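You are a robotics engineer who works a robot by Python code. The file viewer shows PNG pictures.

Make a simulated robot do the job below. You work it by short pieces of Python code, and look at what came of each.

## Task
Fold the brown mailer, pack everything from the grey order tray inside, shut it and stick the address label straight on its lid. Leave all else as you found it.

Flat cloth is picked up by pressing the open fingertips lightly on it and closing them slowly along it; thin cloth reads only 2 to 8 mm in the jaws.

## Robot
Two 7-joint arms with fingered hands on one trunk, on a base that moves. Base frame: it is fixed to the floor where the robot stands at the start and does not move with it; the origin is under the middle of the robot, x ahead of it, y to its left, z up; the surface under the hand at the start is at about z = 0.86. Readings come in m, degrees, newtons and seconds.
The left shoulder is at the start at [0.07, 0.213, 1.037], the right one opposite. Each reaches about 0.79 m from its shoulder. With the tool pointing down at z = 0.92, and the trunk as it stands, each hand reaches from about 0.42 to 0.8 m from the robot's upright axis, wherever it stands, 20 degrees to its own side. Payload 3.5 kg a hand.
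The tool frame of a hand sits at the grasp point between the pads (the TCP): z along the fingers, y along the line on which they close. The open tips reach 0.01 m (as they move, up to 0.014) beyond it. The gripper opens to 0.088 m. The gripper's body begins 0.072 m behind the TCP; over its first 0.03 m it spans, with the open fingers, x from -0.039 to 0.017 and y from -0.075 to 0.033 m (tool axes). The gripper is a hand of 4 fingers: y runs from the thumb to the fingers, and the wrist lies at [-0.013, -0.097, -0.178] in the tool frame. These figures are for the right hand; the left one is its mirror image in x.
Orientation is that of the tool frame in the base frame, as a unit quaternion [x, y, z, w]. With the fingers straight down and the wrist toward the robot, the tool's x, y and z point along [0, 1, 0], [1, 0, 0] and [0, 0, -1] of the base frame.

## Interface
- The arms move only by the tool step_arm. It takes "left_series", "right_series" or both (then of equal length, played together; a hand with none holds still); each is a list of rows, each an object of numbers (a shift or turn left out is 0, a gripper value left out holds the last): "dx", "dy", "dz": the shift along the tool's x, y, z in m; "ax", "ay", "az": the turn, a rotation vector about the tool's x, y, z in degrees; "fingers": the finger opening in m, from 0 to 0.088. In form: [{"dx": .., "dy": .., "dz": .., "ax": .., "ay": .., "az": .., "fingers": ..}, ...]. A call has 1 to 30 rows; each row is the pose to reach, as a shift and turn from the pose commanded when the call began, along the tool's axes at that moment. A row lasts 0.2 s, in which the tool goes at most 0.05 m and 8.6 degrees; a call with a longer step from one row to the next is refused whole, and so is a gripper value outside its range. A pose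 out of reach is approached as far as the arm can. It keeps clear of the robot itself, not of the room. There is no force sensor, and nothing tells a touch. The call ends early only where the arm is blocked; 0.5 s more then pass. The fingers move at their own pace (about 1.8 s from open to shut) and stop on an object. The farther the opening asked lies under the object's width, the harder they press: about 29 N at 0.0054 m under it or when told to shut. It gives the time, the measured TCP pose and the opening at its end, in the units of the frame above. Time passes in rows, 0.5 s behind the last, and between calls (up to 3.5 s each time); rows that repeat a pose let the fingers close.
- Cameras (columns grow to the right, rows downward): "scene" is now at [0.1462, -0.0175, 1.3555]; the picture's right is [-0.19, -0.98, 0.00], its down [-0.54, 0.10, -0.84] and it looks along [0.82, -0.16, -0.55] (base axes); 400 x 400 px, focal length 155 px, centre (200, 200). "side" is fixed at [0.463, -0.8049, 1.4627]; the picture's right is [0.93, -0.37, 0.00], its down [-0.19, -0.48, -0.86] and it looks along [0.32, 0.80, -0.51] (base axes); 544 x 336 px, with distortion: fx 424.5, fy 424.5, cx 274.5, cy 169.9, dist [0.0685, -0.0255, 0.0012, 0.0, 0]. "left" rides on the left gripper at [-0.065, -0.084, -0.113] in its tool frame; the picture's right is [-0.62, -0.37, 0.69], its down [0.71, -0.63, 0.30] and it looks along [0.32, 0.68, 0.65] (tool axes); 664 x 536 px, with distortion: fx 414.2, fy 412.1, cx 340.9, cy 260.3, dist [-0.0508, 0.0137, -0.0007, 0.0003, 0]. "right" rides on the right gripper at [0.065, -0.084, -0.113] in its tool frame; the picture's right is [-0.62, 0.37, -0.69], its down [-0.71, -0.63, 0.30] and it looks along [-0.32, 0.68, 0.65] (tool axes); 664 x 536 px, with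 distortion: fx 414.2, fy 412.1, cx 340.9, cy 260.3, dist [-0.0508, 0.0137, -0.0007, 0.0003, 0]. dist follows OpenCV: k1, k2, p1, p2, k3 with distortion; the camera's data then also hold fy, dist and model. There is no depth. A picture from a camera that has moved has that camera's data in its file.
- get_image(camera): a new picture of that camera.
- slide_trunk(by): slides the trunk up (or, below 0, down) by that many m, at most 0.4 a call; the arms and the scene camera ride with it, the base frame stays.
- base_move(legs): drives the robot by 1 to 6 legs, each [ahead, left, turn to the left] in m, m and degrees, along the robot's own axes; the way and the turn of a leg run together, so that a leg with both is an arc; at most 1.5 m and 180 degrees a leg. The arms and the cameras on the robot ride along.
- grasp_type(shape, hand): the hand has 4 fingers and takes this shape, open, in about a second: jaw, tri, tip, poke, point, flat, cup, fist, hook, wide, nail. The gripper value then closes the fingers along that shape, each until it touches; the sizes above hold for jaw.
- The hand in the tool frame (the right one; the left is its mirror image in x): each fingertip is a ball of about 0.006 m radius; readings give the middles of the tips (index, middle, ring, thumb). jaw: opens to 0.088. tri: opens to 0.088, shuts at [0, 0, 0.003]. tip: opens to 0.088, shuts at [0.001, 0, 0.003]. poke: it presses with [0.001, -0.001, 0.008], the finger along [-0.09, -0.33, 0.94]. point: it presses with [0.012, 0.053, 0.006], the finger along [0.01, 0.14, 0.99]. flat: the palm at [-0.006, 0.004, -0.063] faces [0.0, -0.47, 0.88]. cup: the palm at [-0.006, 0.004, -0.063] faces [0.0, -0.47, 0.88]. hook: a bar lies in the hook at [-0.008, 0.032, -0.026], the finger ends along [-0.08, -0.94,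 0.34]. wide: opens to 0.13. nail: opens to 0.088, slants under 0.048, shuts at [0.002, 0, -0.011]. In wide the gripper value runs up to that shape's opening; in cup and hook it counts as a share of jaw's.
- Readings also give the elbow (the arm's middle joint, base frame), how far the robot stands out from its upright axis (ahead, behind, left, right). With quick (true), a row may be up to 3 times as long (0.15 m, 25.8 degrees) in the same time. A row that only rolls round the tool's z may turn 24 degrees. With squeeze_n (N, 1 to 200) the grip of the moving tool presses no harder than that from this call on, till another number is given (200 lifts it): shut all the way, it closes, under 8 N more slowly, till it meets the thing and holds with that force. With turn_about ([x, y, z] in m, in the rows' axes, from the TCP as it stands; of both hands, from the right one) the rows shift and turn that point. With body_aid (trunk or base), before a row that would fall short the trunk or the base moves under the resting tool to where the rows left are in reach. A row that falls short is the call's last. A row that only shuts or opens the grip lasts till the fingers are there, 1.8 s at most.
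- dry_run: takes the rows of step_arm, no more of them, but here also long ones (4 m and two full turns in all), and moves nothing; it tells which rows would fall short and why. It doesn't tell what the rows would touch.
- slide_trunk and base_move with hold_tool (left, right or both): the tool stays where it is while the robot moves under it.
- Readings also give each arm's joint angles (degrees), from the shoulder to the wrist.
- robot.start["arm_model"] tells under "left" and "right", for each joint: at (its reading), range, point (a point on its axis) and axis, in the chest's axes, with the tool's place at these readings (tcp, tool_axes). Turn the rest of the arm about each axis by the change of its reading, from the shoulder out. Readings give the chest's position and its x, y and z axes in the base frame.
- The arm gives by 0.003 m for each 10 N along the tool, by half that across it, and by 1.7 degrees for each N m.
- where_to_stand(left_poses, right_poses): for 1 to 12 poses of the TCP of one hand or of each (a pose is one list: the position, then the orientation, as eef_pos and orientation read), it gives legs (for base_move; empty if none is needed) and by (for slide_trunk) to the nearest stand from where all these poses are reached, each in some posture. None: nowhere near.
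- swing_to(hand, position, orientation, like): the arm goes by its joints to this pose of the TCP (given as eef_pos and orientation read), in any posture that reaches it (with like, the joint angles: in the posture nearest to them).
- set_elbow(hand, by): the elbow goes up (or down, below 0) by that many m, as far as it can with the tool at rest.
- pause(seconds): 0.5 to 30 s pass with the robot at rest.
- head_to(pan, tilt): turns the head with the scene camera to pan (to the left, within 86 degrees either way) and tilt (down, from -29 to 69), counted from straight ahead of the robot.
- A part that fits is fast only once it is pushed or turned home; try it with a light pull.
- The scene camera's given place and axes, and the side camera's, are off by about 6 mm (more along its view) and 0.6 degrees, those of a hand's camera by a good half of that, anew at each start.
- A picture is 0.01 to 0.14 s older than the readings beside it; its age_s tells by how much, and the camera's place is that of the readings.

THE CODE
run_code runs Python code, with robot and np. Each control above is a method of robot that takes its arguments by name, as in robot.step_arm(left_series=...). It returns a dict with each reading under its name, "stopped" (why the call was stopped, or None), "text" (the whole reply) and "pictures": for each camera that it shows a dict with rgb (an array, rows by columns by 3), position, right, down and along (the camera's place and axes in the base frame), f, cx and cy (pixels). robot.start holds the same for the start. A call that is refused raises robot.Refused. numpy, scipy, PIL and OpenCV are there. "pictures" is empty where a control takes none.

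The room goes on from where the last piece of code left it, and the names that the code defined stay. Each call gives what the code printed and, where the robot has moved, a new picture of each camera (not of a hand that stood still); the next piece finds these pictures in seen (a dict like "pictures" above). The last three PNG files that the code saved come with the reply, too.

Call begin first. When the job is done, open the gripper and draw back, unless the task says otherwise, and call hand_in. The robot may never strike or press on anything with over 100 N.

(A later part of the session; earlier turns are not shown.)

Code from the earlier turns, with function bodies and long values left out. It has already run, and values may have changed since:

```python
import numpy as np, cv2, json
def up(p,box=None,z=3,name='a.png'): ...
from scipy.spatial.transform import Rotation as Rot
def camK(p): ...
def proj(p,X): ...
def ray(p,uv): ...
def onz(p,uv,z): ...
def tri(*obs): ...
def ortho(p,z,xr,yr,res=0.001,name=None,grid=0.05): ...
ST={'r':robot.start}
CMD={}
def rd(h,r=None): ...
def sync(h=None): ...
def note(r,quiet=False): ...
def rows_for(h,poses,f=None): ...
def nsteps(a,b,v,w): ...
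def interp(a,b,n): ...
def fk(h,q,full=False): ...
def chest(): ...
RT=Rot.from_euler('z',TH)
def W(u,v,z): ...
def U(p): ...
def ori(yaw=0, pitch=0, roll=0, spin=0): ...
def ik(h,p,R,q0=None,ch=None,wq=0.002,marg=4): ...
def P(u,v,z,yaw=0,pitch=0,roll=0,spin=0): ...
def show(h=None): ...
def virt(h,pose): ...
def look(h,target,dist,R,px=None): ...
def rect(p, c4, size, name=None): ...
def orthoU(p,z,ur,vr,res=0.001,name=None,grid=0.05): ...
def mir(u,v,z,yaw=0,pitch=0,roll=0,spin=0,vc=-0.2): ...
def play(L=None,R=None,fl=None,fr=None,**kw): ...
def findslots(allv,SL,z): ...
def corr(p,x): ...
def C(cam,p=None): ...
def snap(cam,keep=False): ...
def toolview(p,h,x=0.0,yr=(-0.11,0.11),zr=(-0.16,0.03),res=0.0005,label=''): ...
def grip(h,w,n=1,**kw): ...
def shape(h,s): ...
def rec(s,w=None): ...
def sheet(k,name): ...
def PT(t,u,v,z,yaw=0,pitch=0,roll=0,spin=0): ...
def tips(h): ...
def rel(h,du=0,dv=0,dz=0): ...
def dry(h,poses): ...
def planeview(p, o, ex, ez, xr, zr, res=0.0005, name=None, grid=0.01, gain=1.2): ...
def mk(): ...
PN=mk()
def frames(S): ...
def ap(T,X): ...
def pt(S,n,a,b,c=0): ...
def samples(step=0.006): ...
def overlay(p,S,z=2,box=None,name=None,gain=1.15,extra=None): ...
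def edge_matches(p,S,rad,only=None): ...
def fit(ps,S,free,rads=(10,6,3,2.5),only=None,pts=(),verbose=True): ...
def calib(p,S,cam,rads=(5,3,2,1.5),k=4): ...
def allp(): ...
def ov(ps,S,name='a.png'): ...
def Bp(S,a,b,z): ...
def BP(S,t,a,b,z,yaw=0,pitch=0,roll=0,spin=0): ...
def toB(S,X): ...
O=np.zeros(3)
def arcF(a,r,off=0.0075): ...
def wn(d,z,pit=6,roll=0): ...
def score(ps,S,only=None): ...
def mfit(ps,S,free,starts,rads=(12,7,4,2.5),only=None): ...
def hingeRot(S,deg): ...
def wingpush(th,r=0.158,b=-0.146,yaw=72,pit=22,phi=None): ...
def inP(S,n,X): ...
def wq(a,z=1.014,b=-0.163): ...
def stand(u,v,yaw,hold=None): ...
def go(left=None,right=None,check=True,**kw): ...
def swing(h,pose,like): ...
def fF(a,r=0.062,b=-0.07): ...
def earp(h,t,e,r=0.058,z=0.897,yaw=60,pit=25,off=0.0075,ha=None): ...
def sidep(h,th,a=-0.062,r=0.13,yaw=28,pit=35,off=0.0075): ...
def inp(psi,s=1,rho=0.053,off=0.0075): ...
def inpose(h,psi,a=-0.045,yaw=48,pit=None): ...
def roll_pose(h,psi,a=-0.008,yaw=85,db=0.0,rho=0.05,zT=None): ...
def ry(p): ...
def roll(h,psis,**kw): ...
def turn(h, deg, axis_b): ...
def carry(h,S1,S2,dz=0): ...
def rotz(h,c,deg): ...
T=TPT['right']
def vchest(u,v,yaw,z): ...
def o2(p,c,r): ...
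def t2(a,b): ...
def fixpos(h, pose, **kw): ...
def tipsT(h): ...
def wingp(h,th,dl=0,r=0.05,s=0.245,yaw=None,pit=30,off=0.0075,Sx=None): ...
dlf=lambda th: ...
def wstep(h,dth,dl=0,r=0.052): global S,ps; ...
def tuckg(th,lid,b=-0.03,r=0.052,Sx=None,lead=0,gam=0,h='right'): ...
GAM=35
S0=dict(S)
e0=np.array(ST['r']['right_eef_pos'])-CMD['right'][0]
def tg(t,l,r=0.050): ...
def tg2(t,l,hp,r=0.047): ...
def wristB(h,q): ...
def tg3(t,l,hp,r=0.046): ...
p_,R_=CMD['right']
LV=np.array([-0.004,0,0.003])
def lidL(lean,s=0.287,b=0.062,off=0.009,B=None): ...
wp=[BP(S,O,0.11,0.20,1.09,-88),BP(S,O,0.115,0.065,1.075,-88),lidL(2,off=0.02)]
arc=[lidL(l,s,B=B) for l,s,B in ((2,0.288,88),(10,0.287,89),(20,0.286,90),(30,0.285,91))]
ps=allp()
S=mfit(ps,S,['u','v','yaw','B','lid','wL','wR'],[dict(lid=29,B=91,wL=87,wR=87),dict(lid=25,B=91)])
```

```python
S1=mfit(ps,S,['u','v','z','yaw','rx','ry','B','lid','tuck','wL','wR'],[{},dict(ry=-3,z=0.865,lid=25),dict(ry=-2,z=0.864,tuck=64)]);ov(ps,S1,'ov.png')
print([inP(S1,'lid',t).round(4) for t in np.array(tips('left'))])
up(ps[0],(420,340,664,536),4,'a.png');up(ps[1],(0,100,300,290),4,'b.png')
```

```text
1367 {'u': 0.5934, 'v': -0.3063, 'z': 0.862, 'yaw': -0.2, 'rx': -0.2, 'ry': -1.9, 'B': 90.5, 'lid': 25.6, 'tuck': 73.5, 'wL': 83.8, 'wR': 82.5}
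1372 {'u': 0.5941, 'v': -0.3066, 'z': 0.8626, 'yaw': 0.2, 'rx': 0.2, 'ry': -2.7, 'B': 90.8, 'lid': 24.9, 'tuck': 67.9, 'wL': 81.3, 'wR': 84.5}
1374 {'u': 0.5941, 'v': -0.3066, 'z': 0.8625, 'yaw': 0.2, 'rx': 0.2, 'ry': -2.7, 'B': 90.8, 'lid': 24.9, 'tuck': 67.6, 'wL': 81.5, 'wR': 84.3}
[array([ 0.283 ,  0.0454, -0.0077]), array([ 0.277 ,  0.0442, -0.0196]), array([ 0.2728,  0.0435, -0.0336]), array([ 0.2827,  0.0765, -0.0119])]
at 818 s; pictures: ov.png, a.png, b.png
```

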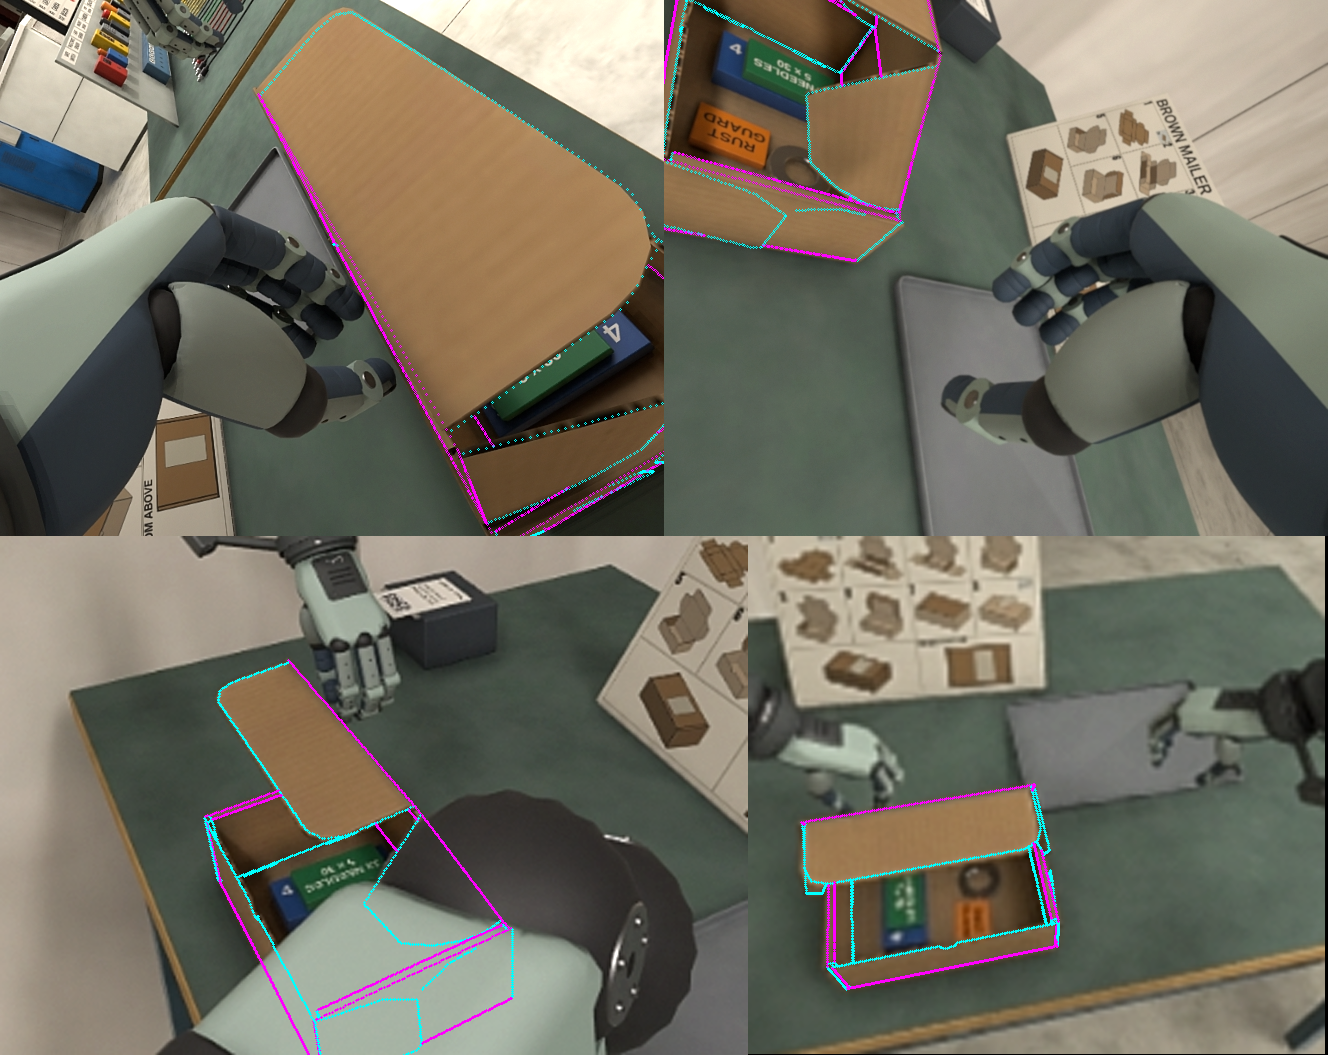

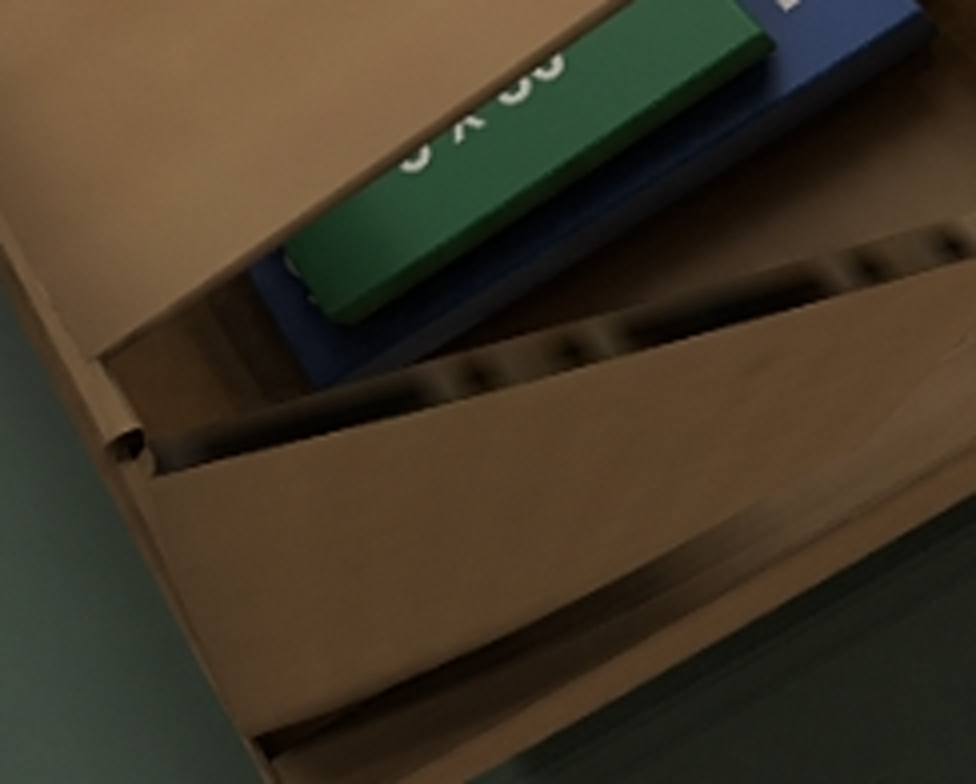

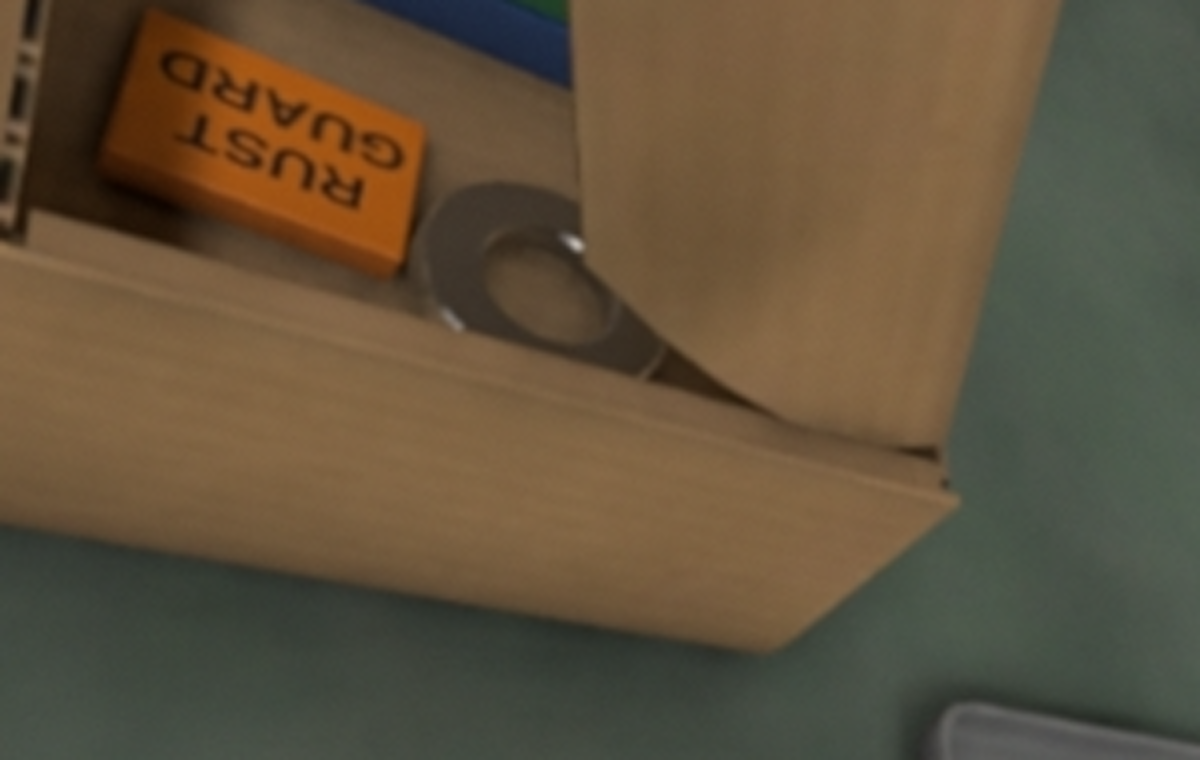

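```python
go(left=[lidL(20,0.287,B=90),lidL(8,0.288,B=90),lidL(2,0.29,off=0.018,B=90)],v=0.008)
go(left=rel('left',dz=0.06,dv=0.03),v=0.02)
show('left')
ps=allp();S=mfit(ps,S,['u','v','yaw','B','lid','tuck','wL','wR'],[dict(lid=8,B=90,wR=82),dict(lid=3,B=90,wR=82)]);ov(ps,S,'ov.png')
print(PN['wL'])
```

```text
left uvz [ 0.6879 -0.217   1.1385] err mm [-1.3 -2.4  3. ] ang [-0.1  0.1  0.1] w 0.0204 jaw q [139  27   8  79 -21 -56 -71] elb [ 0.43 -0.04  1.42]
1741 {'u': 0.5933, 'v': -0.3051, 'yaw': -0.4, 'B': 89.0, 'lid': 11.5, 'tuck': 69.7, 'wL': 82.9, 'wR': 81.8}
1737 {'u': 0.5932, 'v': -0.305, 'yaw': -0.4, 'B': 88.9, 'lid': 11.6, 'tuck': 69.8, 'wL': 83.0, 'wR': 81.8}
{'par': 'lid', 'hp': array([0.   , 0.114, 0.   ]), 'ax': array([1., 0., 0.]), 'poly': array([[0.157, 0.114, 0.   ],
       [0.161, 0.128, 0.   ],
       [0.172, 0.145, 0.   ],
       [0.195, 0.165, 0.   ],
       [0.222, 0.18 , 0.   ],
       [0.278, 0.18 , 0.   ],
       [0.301, 0.114, 0.   ]])}
at 822 s; pictures: scene, left, side, ov.png
```

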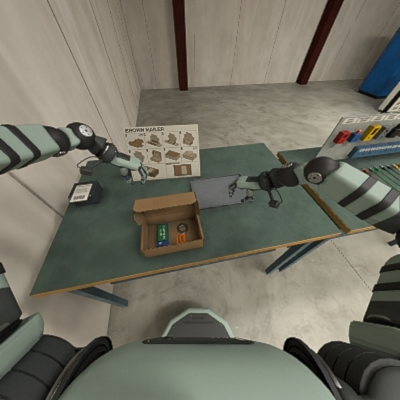

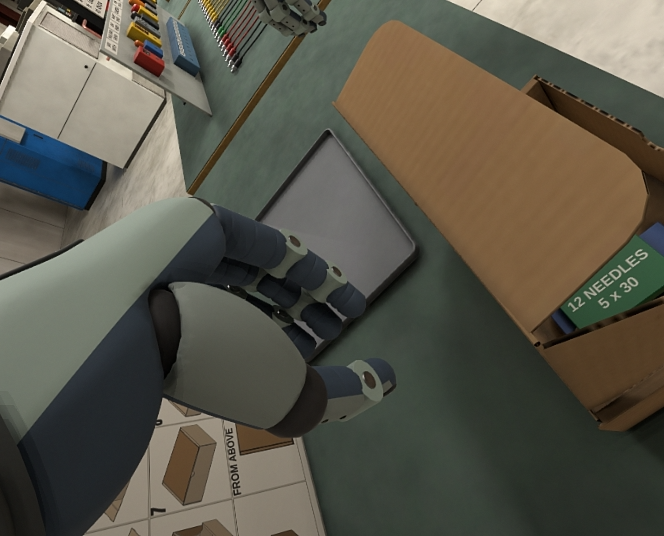

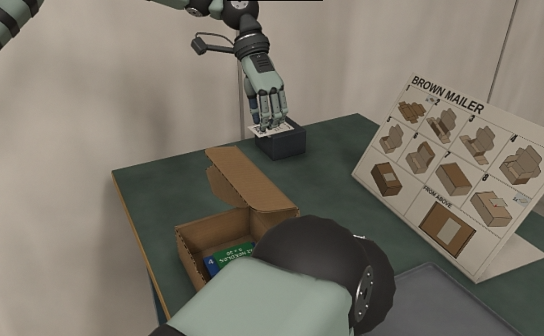

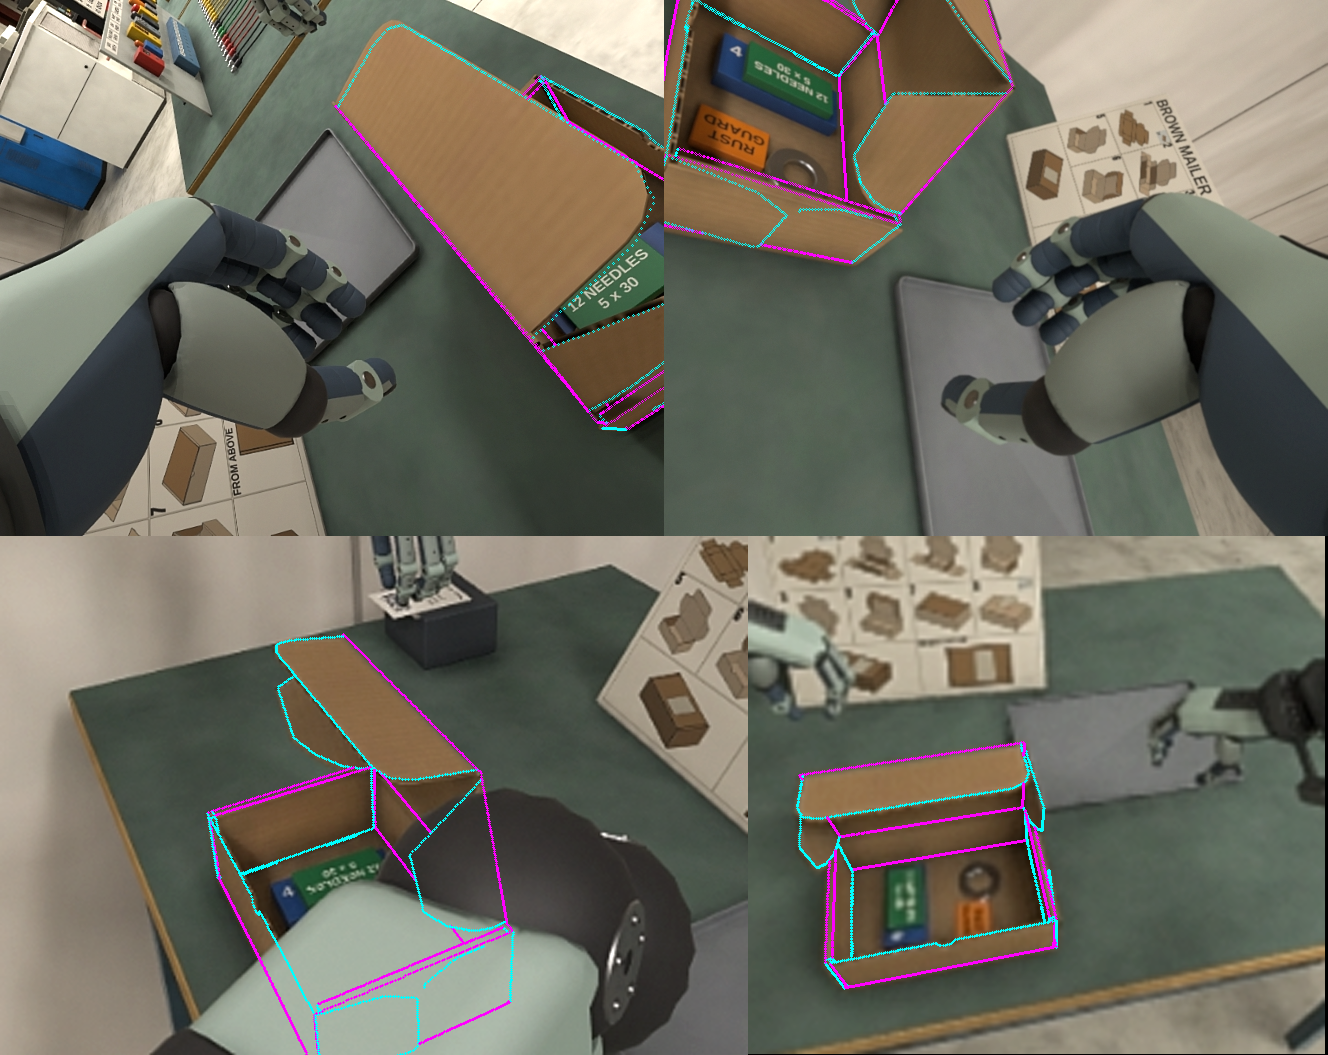

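```python
def Sl(lean,**kw):
    s2=dict(S);s2.update(kw);s2['lid']=lean-(s2['B']-90);return s2
def cornerL(lean,th=96,Sx=None,out=0.0):
    s2=Sl(lean,wL=th)
    I=np.array(pt(s2,'lid',0.278,0.085,-0.008-out));Th=np.array(pt(s2,'wL',0.264,0.114+0.036,-0.0085-out))
    y=I-Th;sep=np.linalg.norm(y);y/=sep
    dn=np.array(pt(s2,'lid',0.2,0,0))-np.array(pt(s2,'lid',0.3,0,0));z=dn-y*(dn@y);z/=np.linalg.norm(z);x=np.cross(y,z)
    R=RT*Rot.from_matrix(np.stack([x,y,z],1))*Rot.from_euler('z',-np.degrees(0.005/sep),degrees=True)
    return (W(*((I+Th)/2))-R.apply([-0.0025,0,0.003]),R),sep-0.012
def wingR(lean,th=96,r=0.045):
    s2=Sl(lean,wR=th)
    return PT(T,*pt(s2,'wR',0.262,-0.114-r,-0.0075),78+S['yaw'],25)
q,w=cornerL(11,83,out=0.008);print(w,cornerL(20)[1])
for l in (11,30,48):
    q,w=cornerL(l);print(l,toB(S,U(q[0])).round(3),U(q[1].apply([0,0,1])).round(2),wristB('left',q).round(3),toB(S,U(q[0]+q[1].apply([-0.065,-0.084,-0.113]))).round(3),toB(S,U(wingR(l)[0]+wingR(l)[1].apply(T))).round(3))
q,w=cornerL(10.5,83,out=0.008)
qa=(q[0]+q[1].apply([0,0,-0.07]),q[1])
dry('left',[qa,q]+[cornerL(l)[0] for l in (11,20,30,40,50)])
dry('right',[wingR(10.5,65)]+[wingR(l) for l in (11,20,30,40,50)])
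```

```text
0.05972618775261637 0.04569189150868798
11 [0.044 0.104 1.051] [ 0.37 -0.15 -0.92] [-0.09   0.191  1.177] [-0.097  0.109  1.116] [ 0.015 -0.117  1.033]
30 [0.009 0.104 1.033] [ 0.65 -0.15 -0.74] [-0.159  0.191  1.108] [-0.146  0.109  1.049] [-0.013 -0.117  1.007]
48 [-0.018  0.104  1.006] [ 0.85 -0.15 -0.51] [-0.2    0.191  1.026] [-0.169  0.109  0.973] [-0.03  -0.117  0.974]
every row is in reach
left fingertips at the last pose, as now bent (base frame): [[0.601, -0.149, 1.012], [0.604, -0.137, 1.018], [0.605, -0.125, 1.026], [0.588, -0.129, 0.99]]
every row is in reach
right fingertips at the last pose, as now bent (base frame): [[0.61, -0.383, 0.956], [0.624, -0.384, 0.956], [0.637, -0.387, 0.959], [0.61, -0.427, 0.937]]
at 822 s; pictures: scene, side
```

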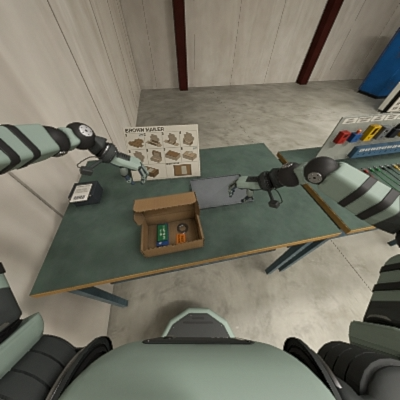

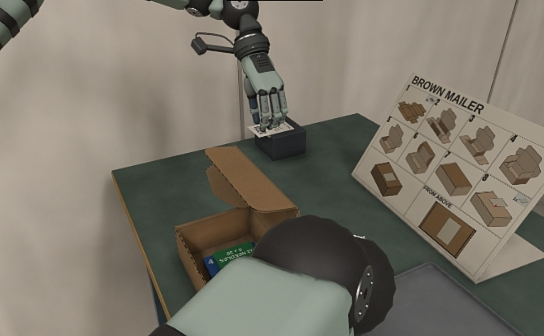

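```python
def cornerL(lean,th=96,Sx=None,out=0.0):
    s2=Sl(lean,wL=th)
    I=np.array(pt(s2,'lid',0.278,0.085,-0.008-out));Th=np.array(pt(s2,'wL',0.264,0.114+0.036,-0.0085-out))
    y=I-Th;sep=np.linalg.norm(y);y/=sep
    dn=np.array([0.15,-0.3,-1.]);z=dn-y*(dn@y);z/=np.linalg.norm(z);x=np.cross(y,z)
    R=RT*Rot.from_matrix(np.stack([x,y,z],1))*Rot.from_euler('z',-np.degrees(0.005/sep),degrees=True)
    return (W(*((I+Th)/2))-R.apply([-0.0025,0,0.003]),R),sep-0.012
for l in (11,30,48):
    q,w=cornerL(l);print(l,toB(S,U(q[0])).round(3),U(q[1].apply([0,0,1])).round(2),wristB('left',q).round(3))
q,w=cornerL(10.5,83,out=0.008)
qa=(q[0]+q[1].apply([0,0,-0.08]),q[1])
shape('right','point')
grip('left',w)
go(left=[(qa[0]+np.array([0,0,0.02]),qa[1]),qa],right=[wingR(10.5,50,0.08),wingR(10.5,60,0.05)],v=0.02)
fixpos('left',q,v=0.01)
show('left');show('right')
ps=allp();S=fit(ps,S,['u','v','yaw','B','lid','tuck','wL','wR'],(6,4,2.5));ov(ps,S,'ov.png')
tl=np.array(tips('left'));print(inP(S,'lid',tl[0]),inP(S,'wL',tl[3]),inP(S,'wR',np.array(tips('right'))[0]))
```

```text
11 [0.045 0.105 1.05 ] [ 0.21 -0.34 -0.91] [-0.06   0.226  1.175]
30 [0.01  0.105 1.032] [ 0.34 -0.5  -0.8 ] [-0.1    0.254  1.116]
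48 [-0.015  0.105  1.005] [ 0.35 -0.65 -0.67] [-0.107  0.28   1.053]
left uvz [ 0.6461 -0.193   1.0517] err mm [-0.6 -2.4 -0.3] ang [0.  0.1 0.1] w 0.0578 jaw q [148  47  -2 118 -16   0 -65] elb [0.38 0.06 1.39]
right uvz [ 0.6167 -0.5008  1.0132] err mm [ 0.5 -0.4 -0.1] ang [-0.2  0.1 -0.2] w 0.0 point q [  87   39   82   77   30  -44 -121] elb [ 0.33 -0.76  1.22]
{'u': 0.5928, 'v': -0.3038, 'yaw': -0.2, 'B': 89.2, 'lid': 11.7, 'tuck': 67.0, 'wL': 82.8, 'wR': 80.5} n 2056 med 0.53
[ 0.2775  0.0834 -0.0193] [ 0.2646  0.1475 -0.0158] [ 0.2589 -0.1562 -0.0295]
at 830 s; pictures: scene, right, left, side, ov.png
```

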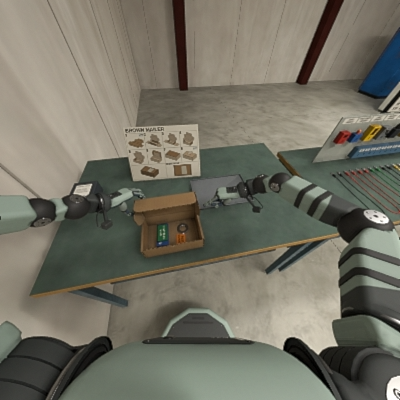

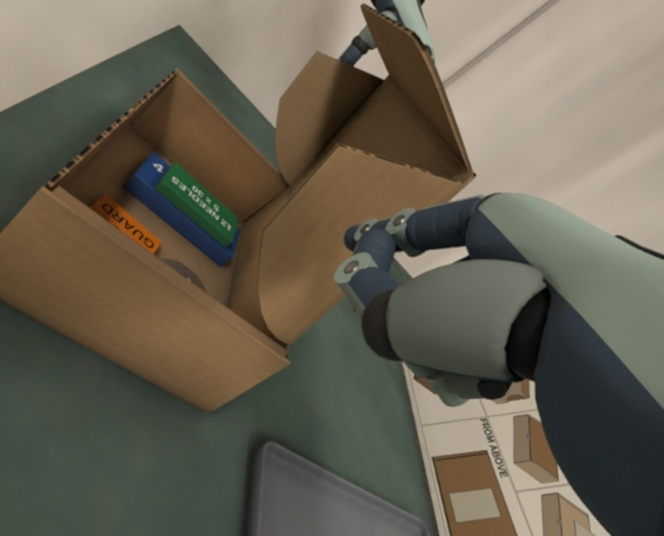

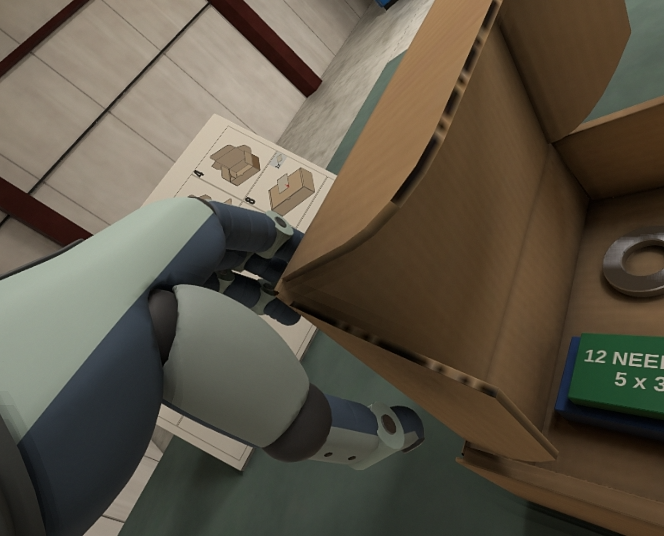

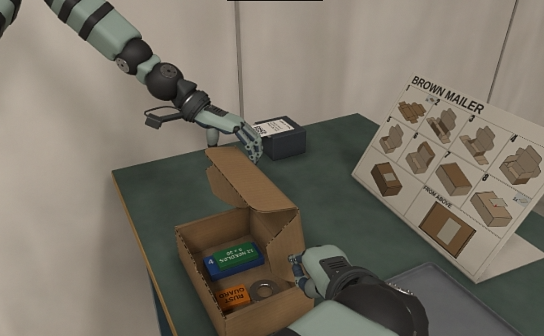

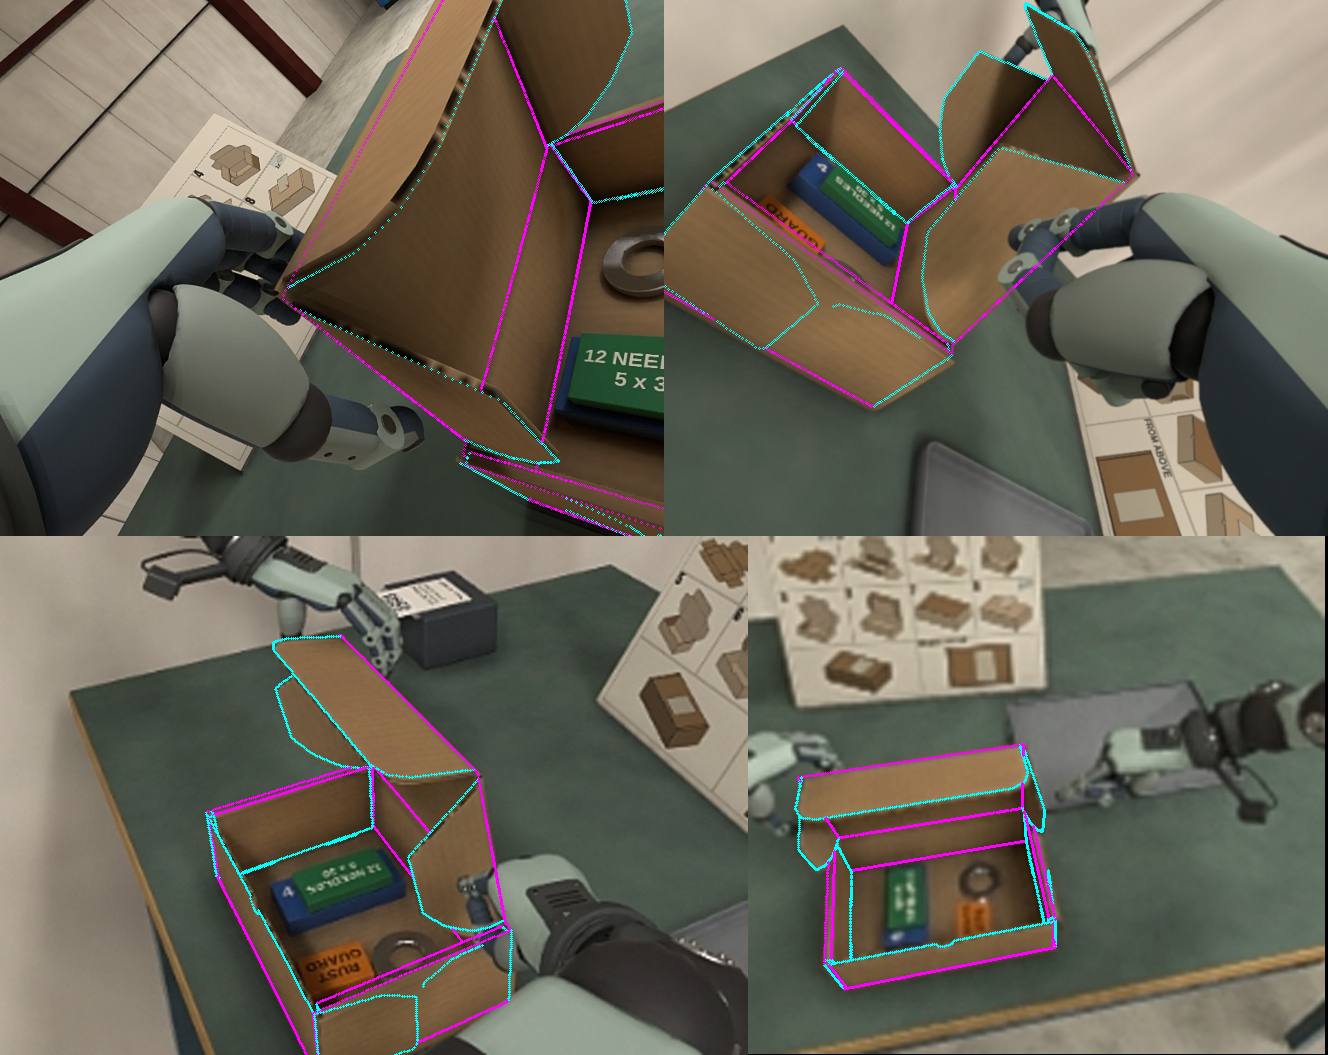

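```python
print(tipsT('right')[0],T)
TR=tipsT('right')[0]
def wingR(lean,th=96,r=0.045):
    s2=Sl(lean,wR=th)
    return PT(TR,*pt(s2,'wR',0.262,-0.114-r,-0.0075),78+S['yaw'],25)
def comp(h,q,k=1.0):
    return (q[0]-EE[h]*k,q[1])
EE={h:np.array(ST['r'][h+'_eef_pos'])-CMD[h][0] for h in('left','right')};print(EE)
w=cornerL(20)[1]
grip('left',w)
go(left=[comp('left',cornerL(11,86)[0]),comp('left',cornerL(13,92)[0]),comp('left',cornerL(18,97)[0])],right=[comp('right',wingR(11,82)),comp('right',wingR(13,92)),comp('right',wingR(18,97))],v=0.006,w=2)
show('left');show('right')
ps=allp();S=mfit(ps,S,['u','v','yaw','B','lid','wL','wR'],[dict(lid=17,wL=95,wR=95)]);ov(ps,S,'ov.png')
tl=np.array(tips('left'));print(inP(S,'lid',tl[0]),inP(S,'wL',tl[3]),inP(S,'wR',np.array(tips('right'))[0]))
```

```text
[0.0107 0.0493 0.002 ] [0.0126 0.0527 0.0007]
{'left': array([-0.0004, -0.0025, -0.0003]), 'right': array([ 0.0005, -0.0003, -0.0001])}
left uvz [ 0.6252 -0.1991  1.0448] err mm [ 0.4 -2.1 -0.6] ang [0.  0.2 0.3] w 0.0461 jaw q [147  58  -5 126 -24  12 -75] elb [0.37 0.09 1.35]
right uvz [ 0.5961 -0.4676  1.0037] err mm [ 0.2 -1.4 -2. ] ang [-0.2  0.1 -0. ] w 0.0807 point q [  83   40   87   85   32  -36 -120] elb [ 0.33 -0.76  1.21]
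1851 {'u': 0.5929, 'v': -0.3054, 'yaw': -0.3, 'B': 90.0, 'lid': 17.0, 'wL': 89.8, 'wR': 94.9}
[ 0.2775  0.0864 -0.008 ] [ 0.2617  0.1516 -0.0074] [ 0.2642 -0.1612 -0.0034]
at 833 s; pictures: scene, right, left, side, ov.png
```

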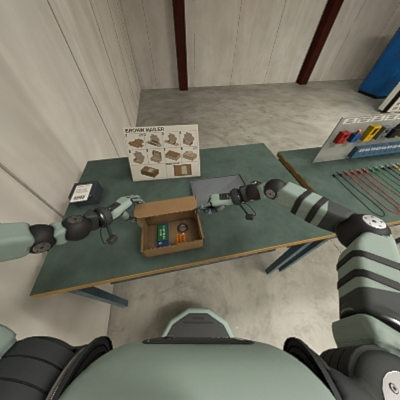

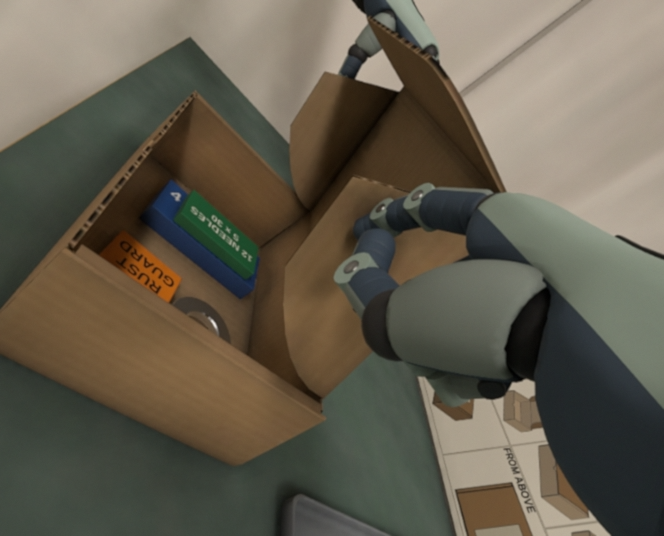

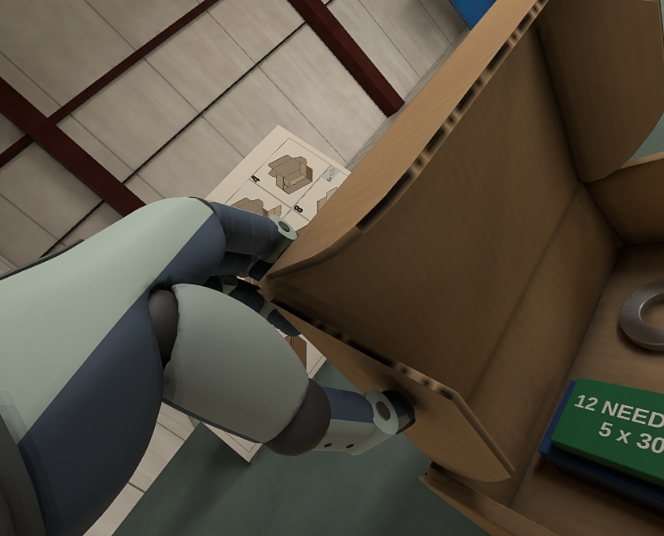

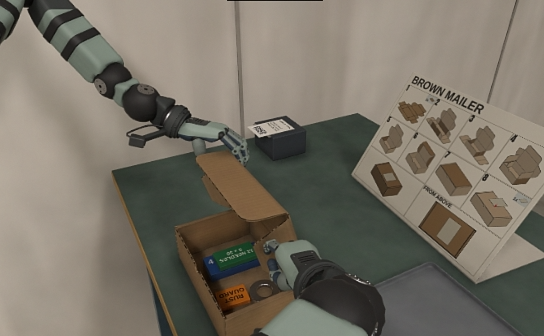

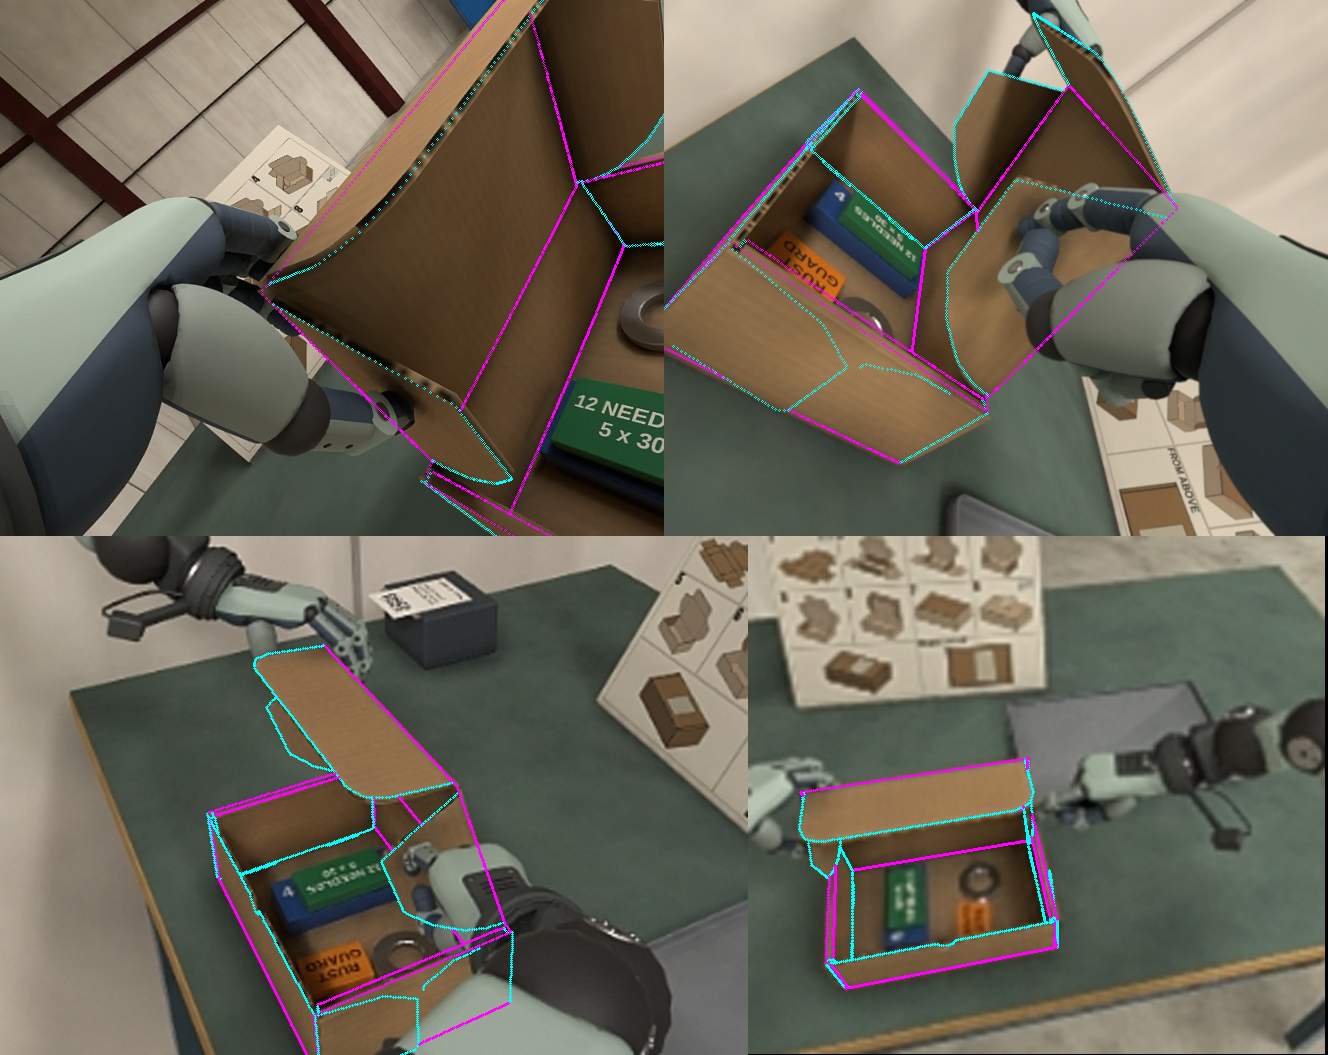

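```python
ls=(19,25,32)
go(left=[comp('left',cornerL(l,102)[0]) for l in ls],right=[comp('right',wingR(l,96)) for l in ls],v=0.006,w=2)
show('left');show('right')
ps=allp();S=mfit(ps,S,['u','v','yaw','B','lid','wL','wR'],[dict(lid=31,wL=95,wR=95)]);ov(ps,S,'ov.png')
tl=np.array(tips('left'));print(inP(S,'lid',tl[0]),inP(S,'wL',tl[3]),inP(S,'wR',np.array(tips('right'))[0]))
```

```text
left uvz [ 0.6013 -0.2016  1.0303] err mm [ 1.9 -1.8  0.5] ang [ 0.3  0.1 -0.1] w 0.0379 jaw q [136  69  -4 128 -38   7 -95] elb [0.36 0.12 1.29]
right uvz [ 0.5752 -0.4709  0.9841] err mm [-0.4 -2.5 -0.5] ang [-0.2  0.1  0.2] w 0.0807 point q [  81   43   86   89   29  -34 -121] elb [ 0.31 -0.77  1.2 ]
1647 {'u': 0.5922, 'v': -0.3042, 'yaw': 0.1, 'B': 90.9, 'lid': 28.7, 'wL': 101.8, 'wR': 95.3}
[ 0.2769  0.0831 -0.0085] [ 0.2624  0.1463 -0.0056] [ 0.264  -0.1623 -0.0078]
at 836 s; pictures: scene, right, left, side, ov.png
```

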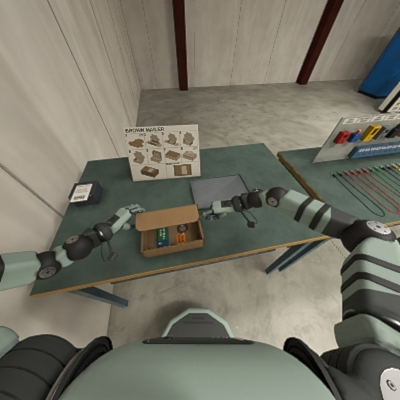

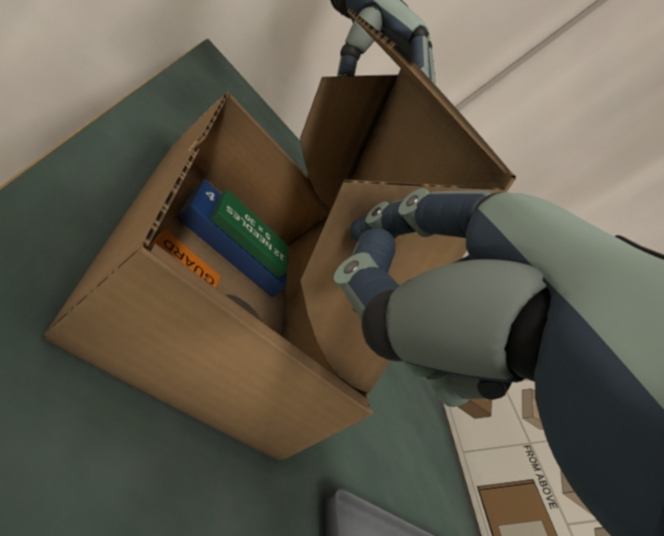

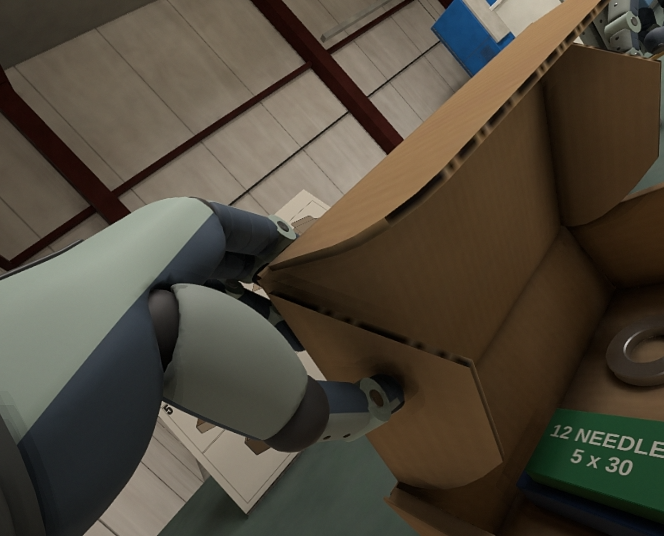

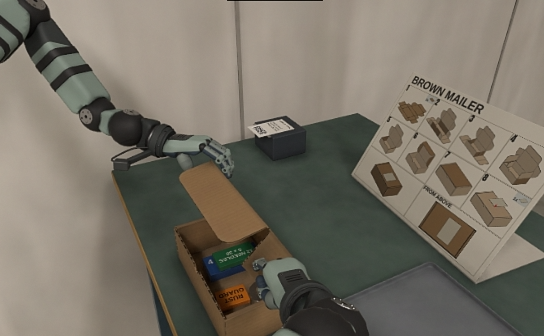

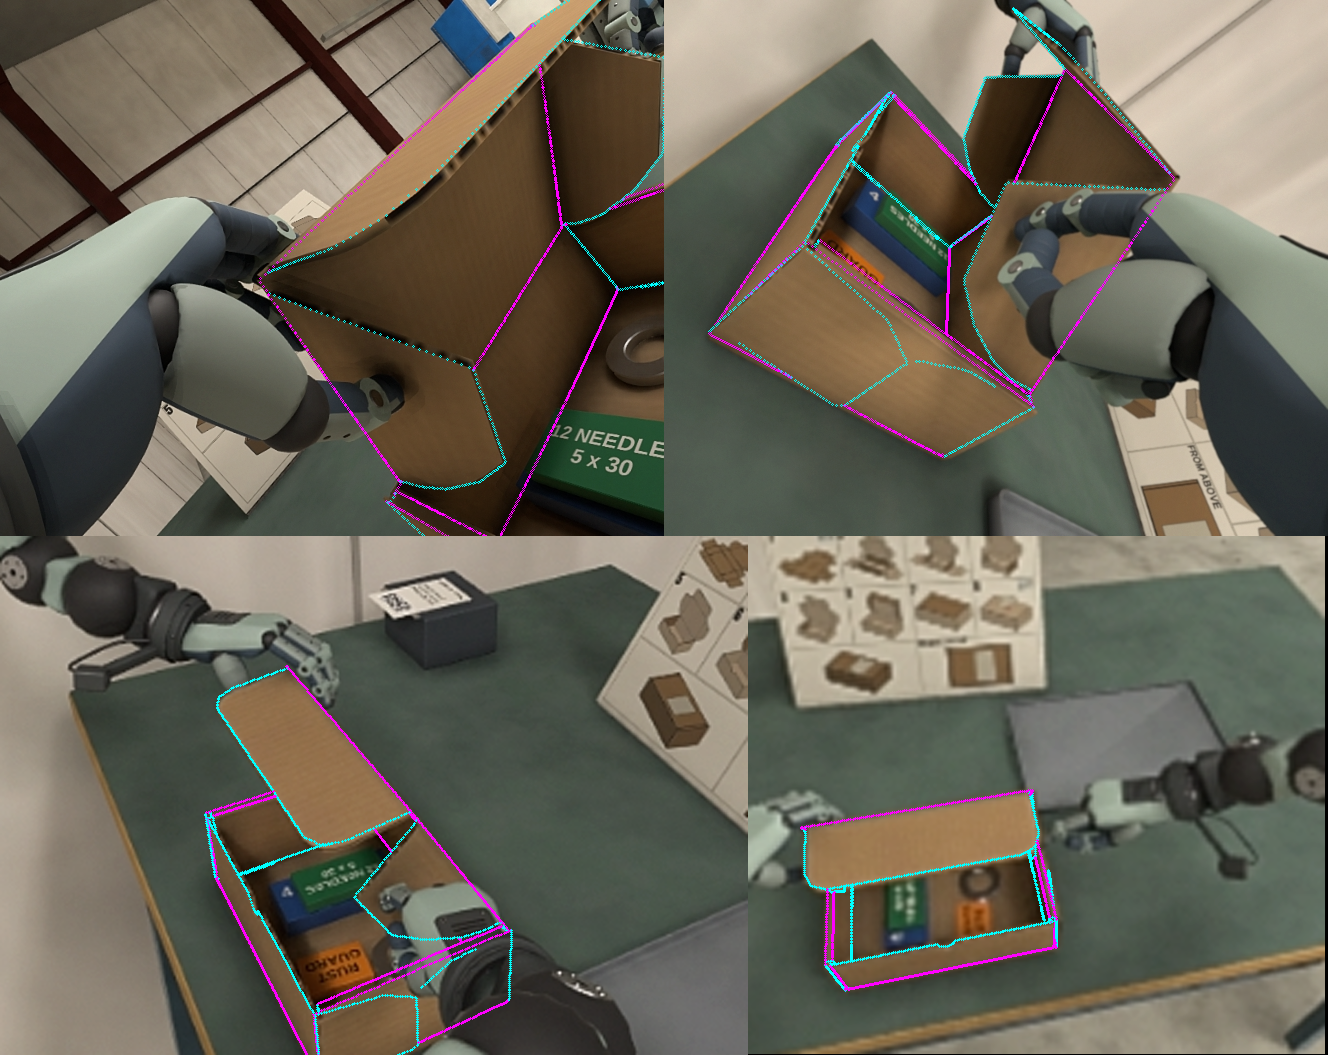

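```python
ls=(36,42,48,55)
Lw=[comp('left',cornerL(l,98)[0]) for l in ls];Rw=[comp('right',wingR(l,95,0.04)) for l in ls]
print(toB(S,U(Rw[-1][0]+Rw[-1][1].apply(TR))),wristB('left',Lw[-1]))
go(left=Lw,right=Rw,v=0.006,w=2)
show('left');show('right')
ps=allp();S=mfit(ps,S,['u','v','yaw','B','lid','wL','wR','tuck'],[dict(lid=52,wL=97,wR=95)]);ov(ps,S,'ov.png')
tl=np.array(tips('left'));print(inP(S,'lid',tl[0]),inP(S,'wL',tl[3]),inP(S,'wR',np.array(tips('right'))[0]))
```

```text
[-0.0343 -0.1176  0.9649] [-0.1039  0.2908  1.0271]
left uvz [ 0.5662 -0.2002  0.9948] err mm [-1.4 -2.8  1.5] ang [ 0.   0.1 -0.1] w 0.04 jaw q [ 105   70   10  113  -57  -20 -104] elb [0.38 0.12 1.24]
right uvz [ 0.5599 -0.4699  0.9458] err mm [ 0.8 -1.3 -0.1] ang [-0.1  0.1 -0.2] w 0.0 point q [  77   44   83   90   26  -32 -124] elb [ 0.31 -0.77  1.18]
1762 {'u': 0.5917, 'v': -0.3066, 'yaw': 0.8, 'B': 92.8, 'lid': 49.4, 'wL': 90.5, 'wR': 96.8, 'tuck': 68.1}
[ 0.2765  0.0873 -0.0068] [ 0.2612  0.1489 -0.0052] [ 0.2606 -0.1557 -0.0039]
at 839 s; pictures: scene, right, left, side, ov.png
```

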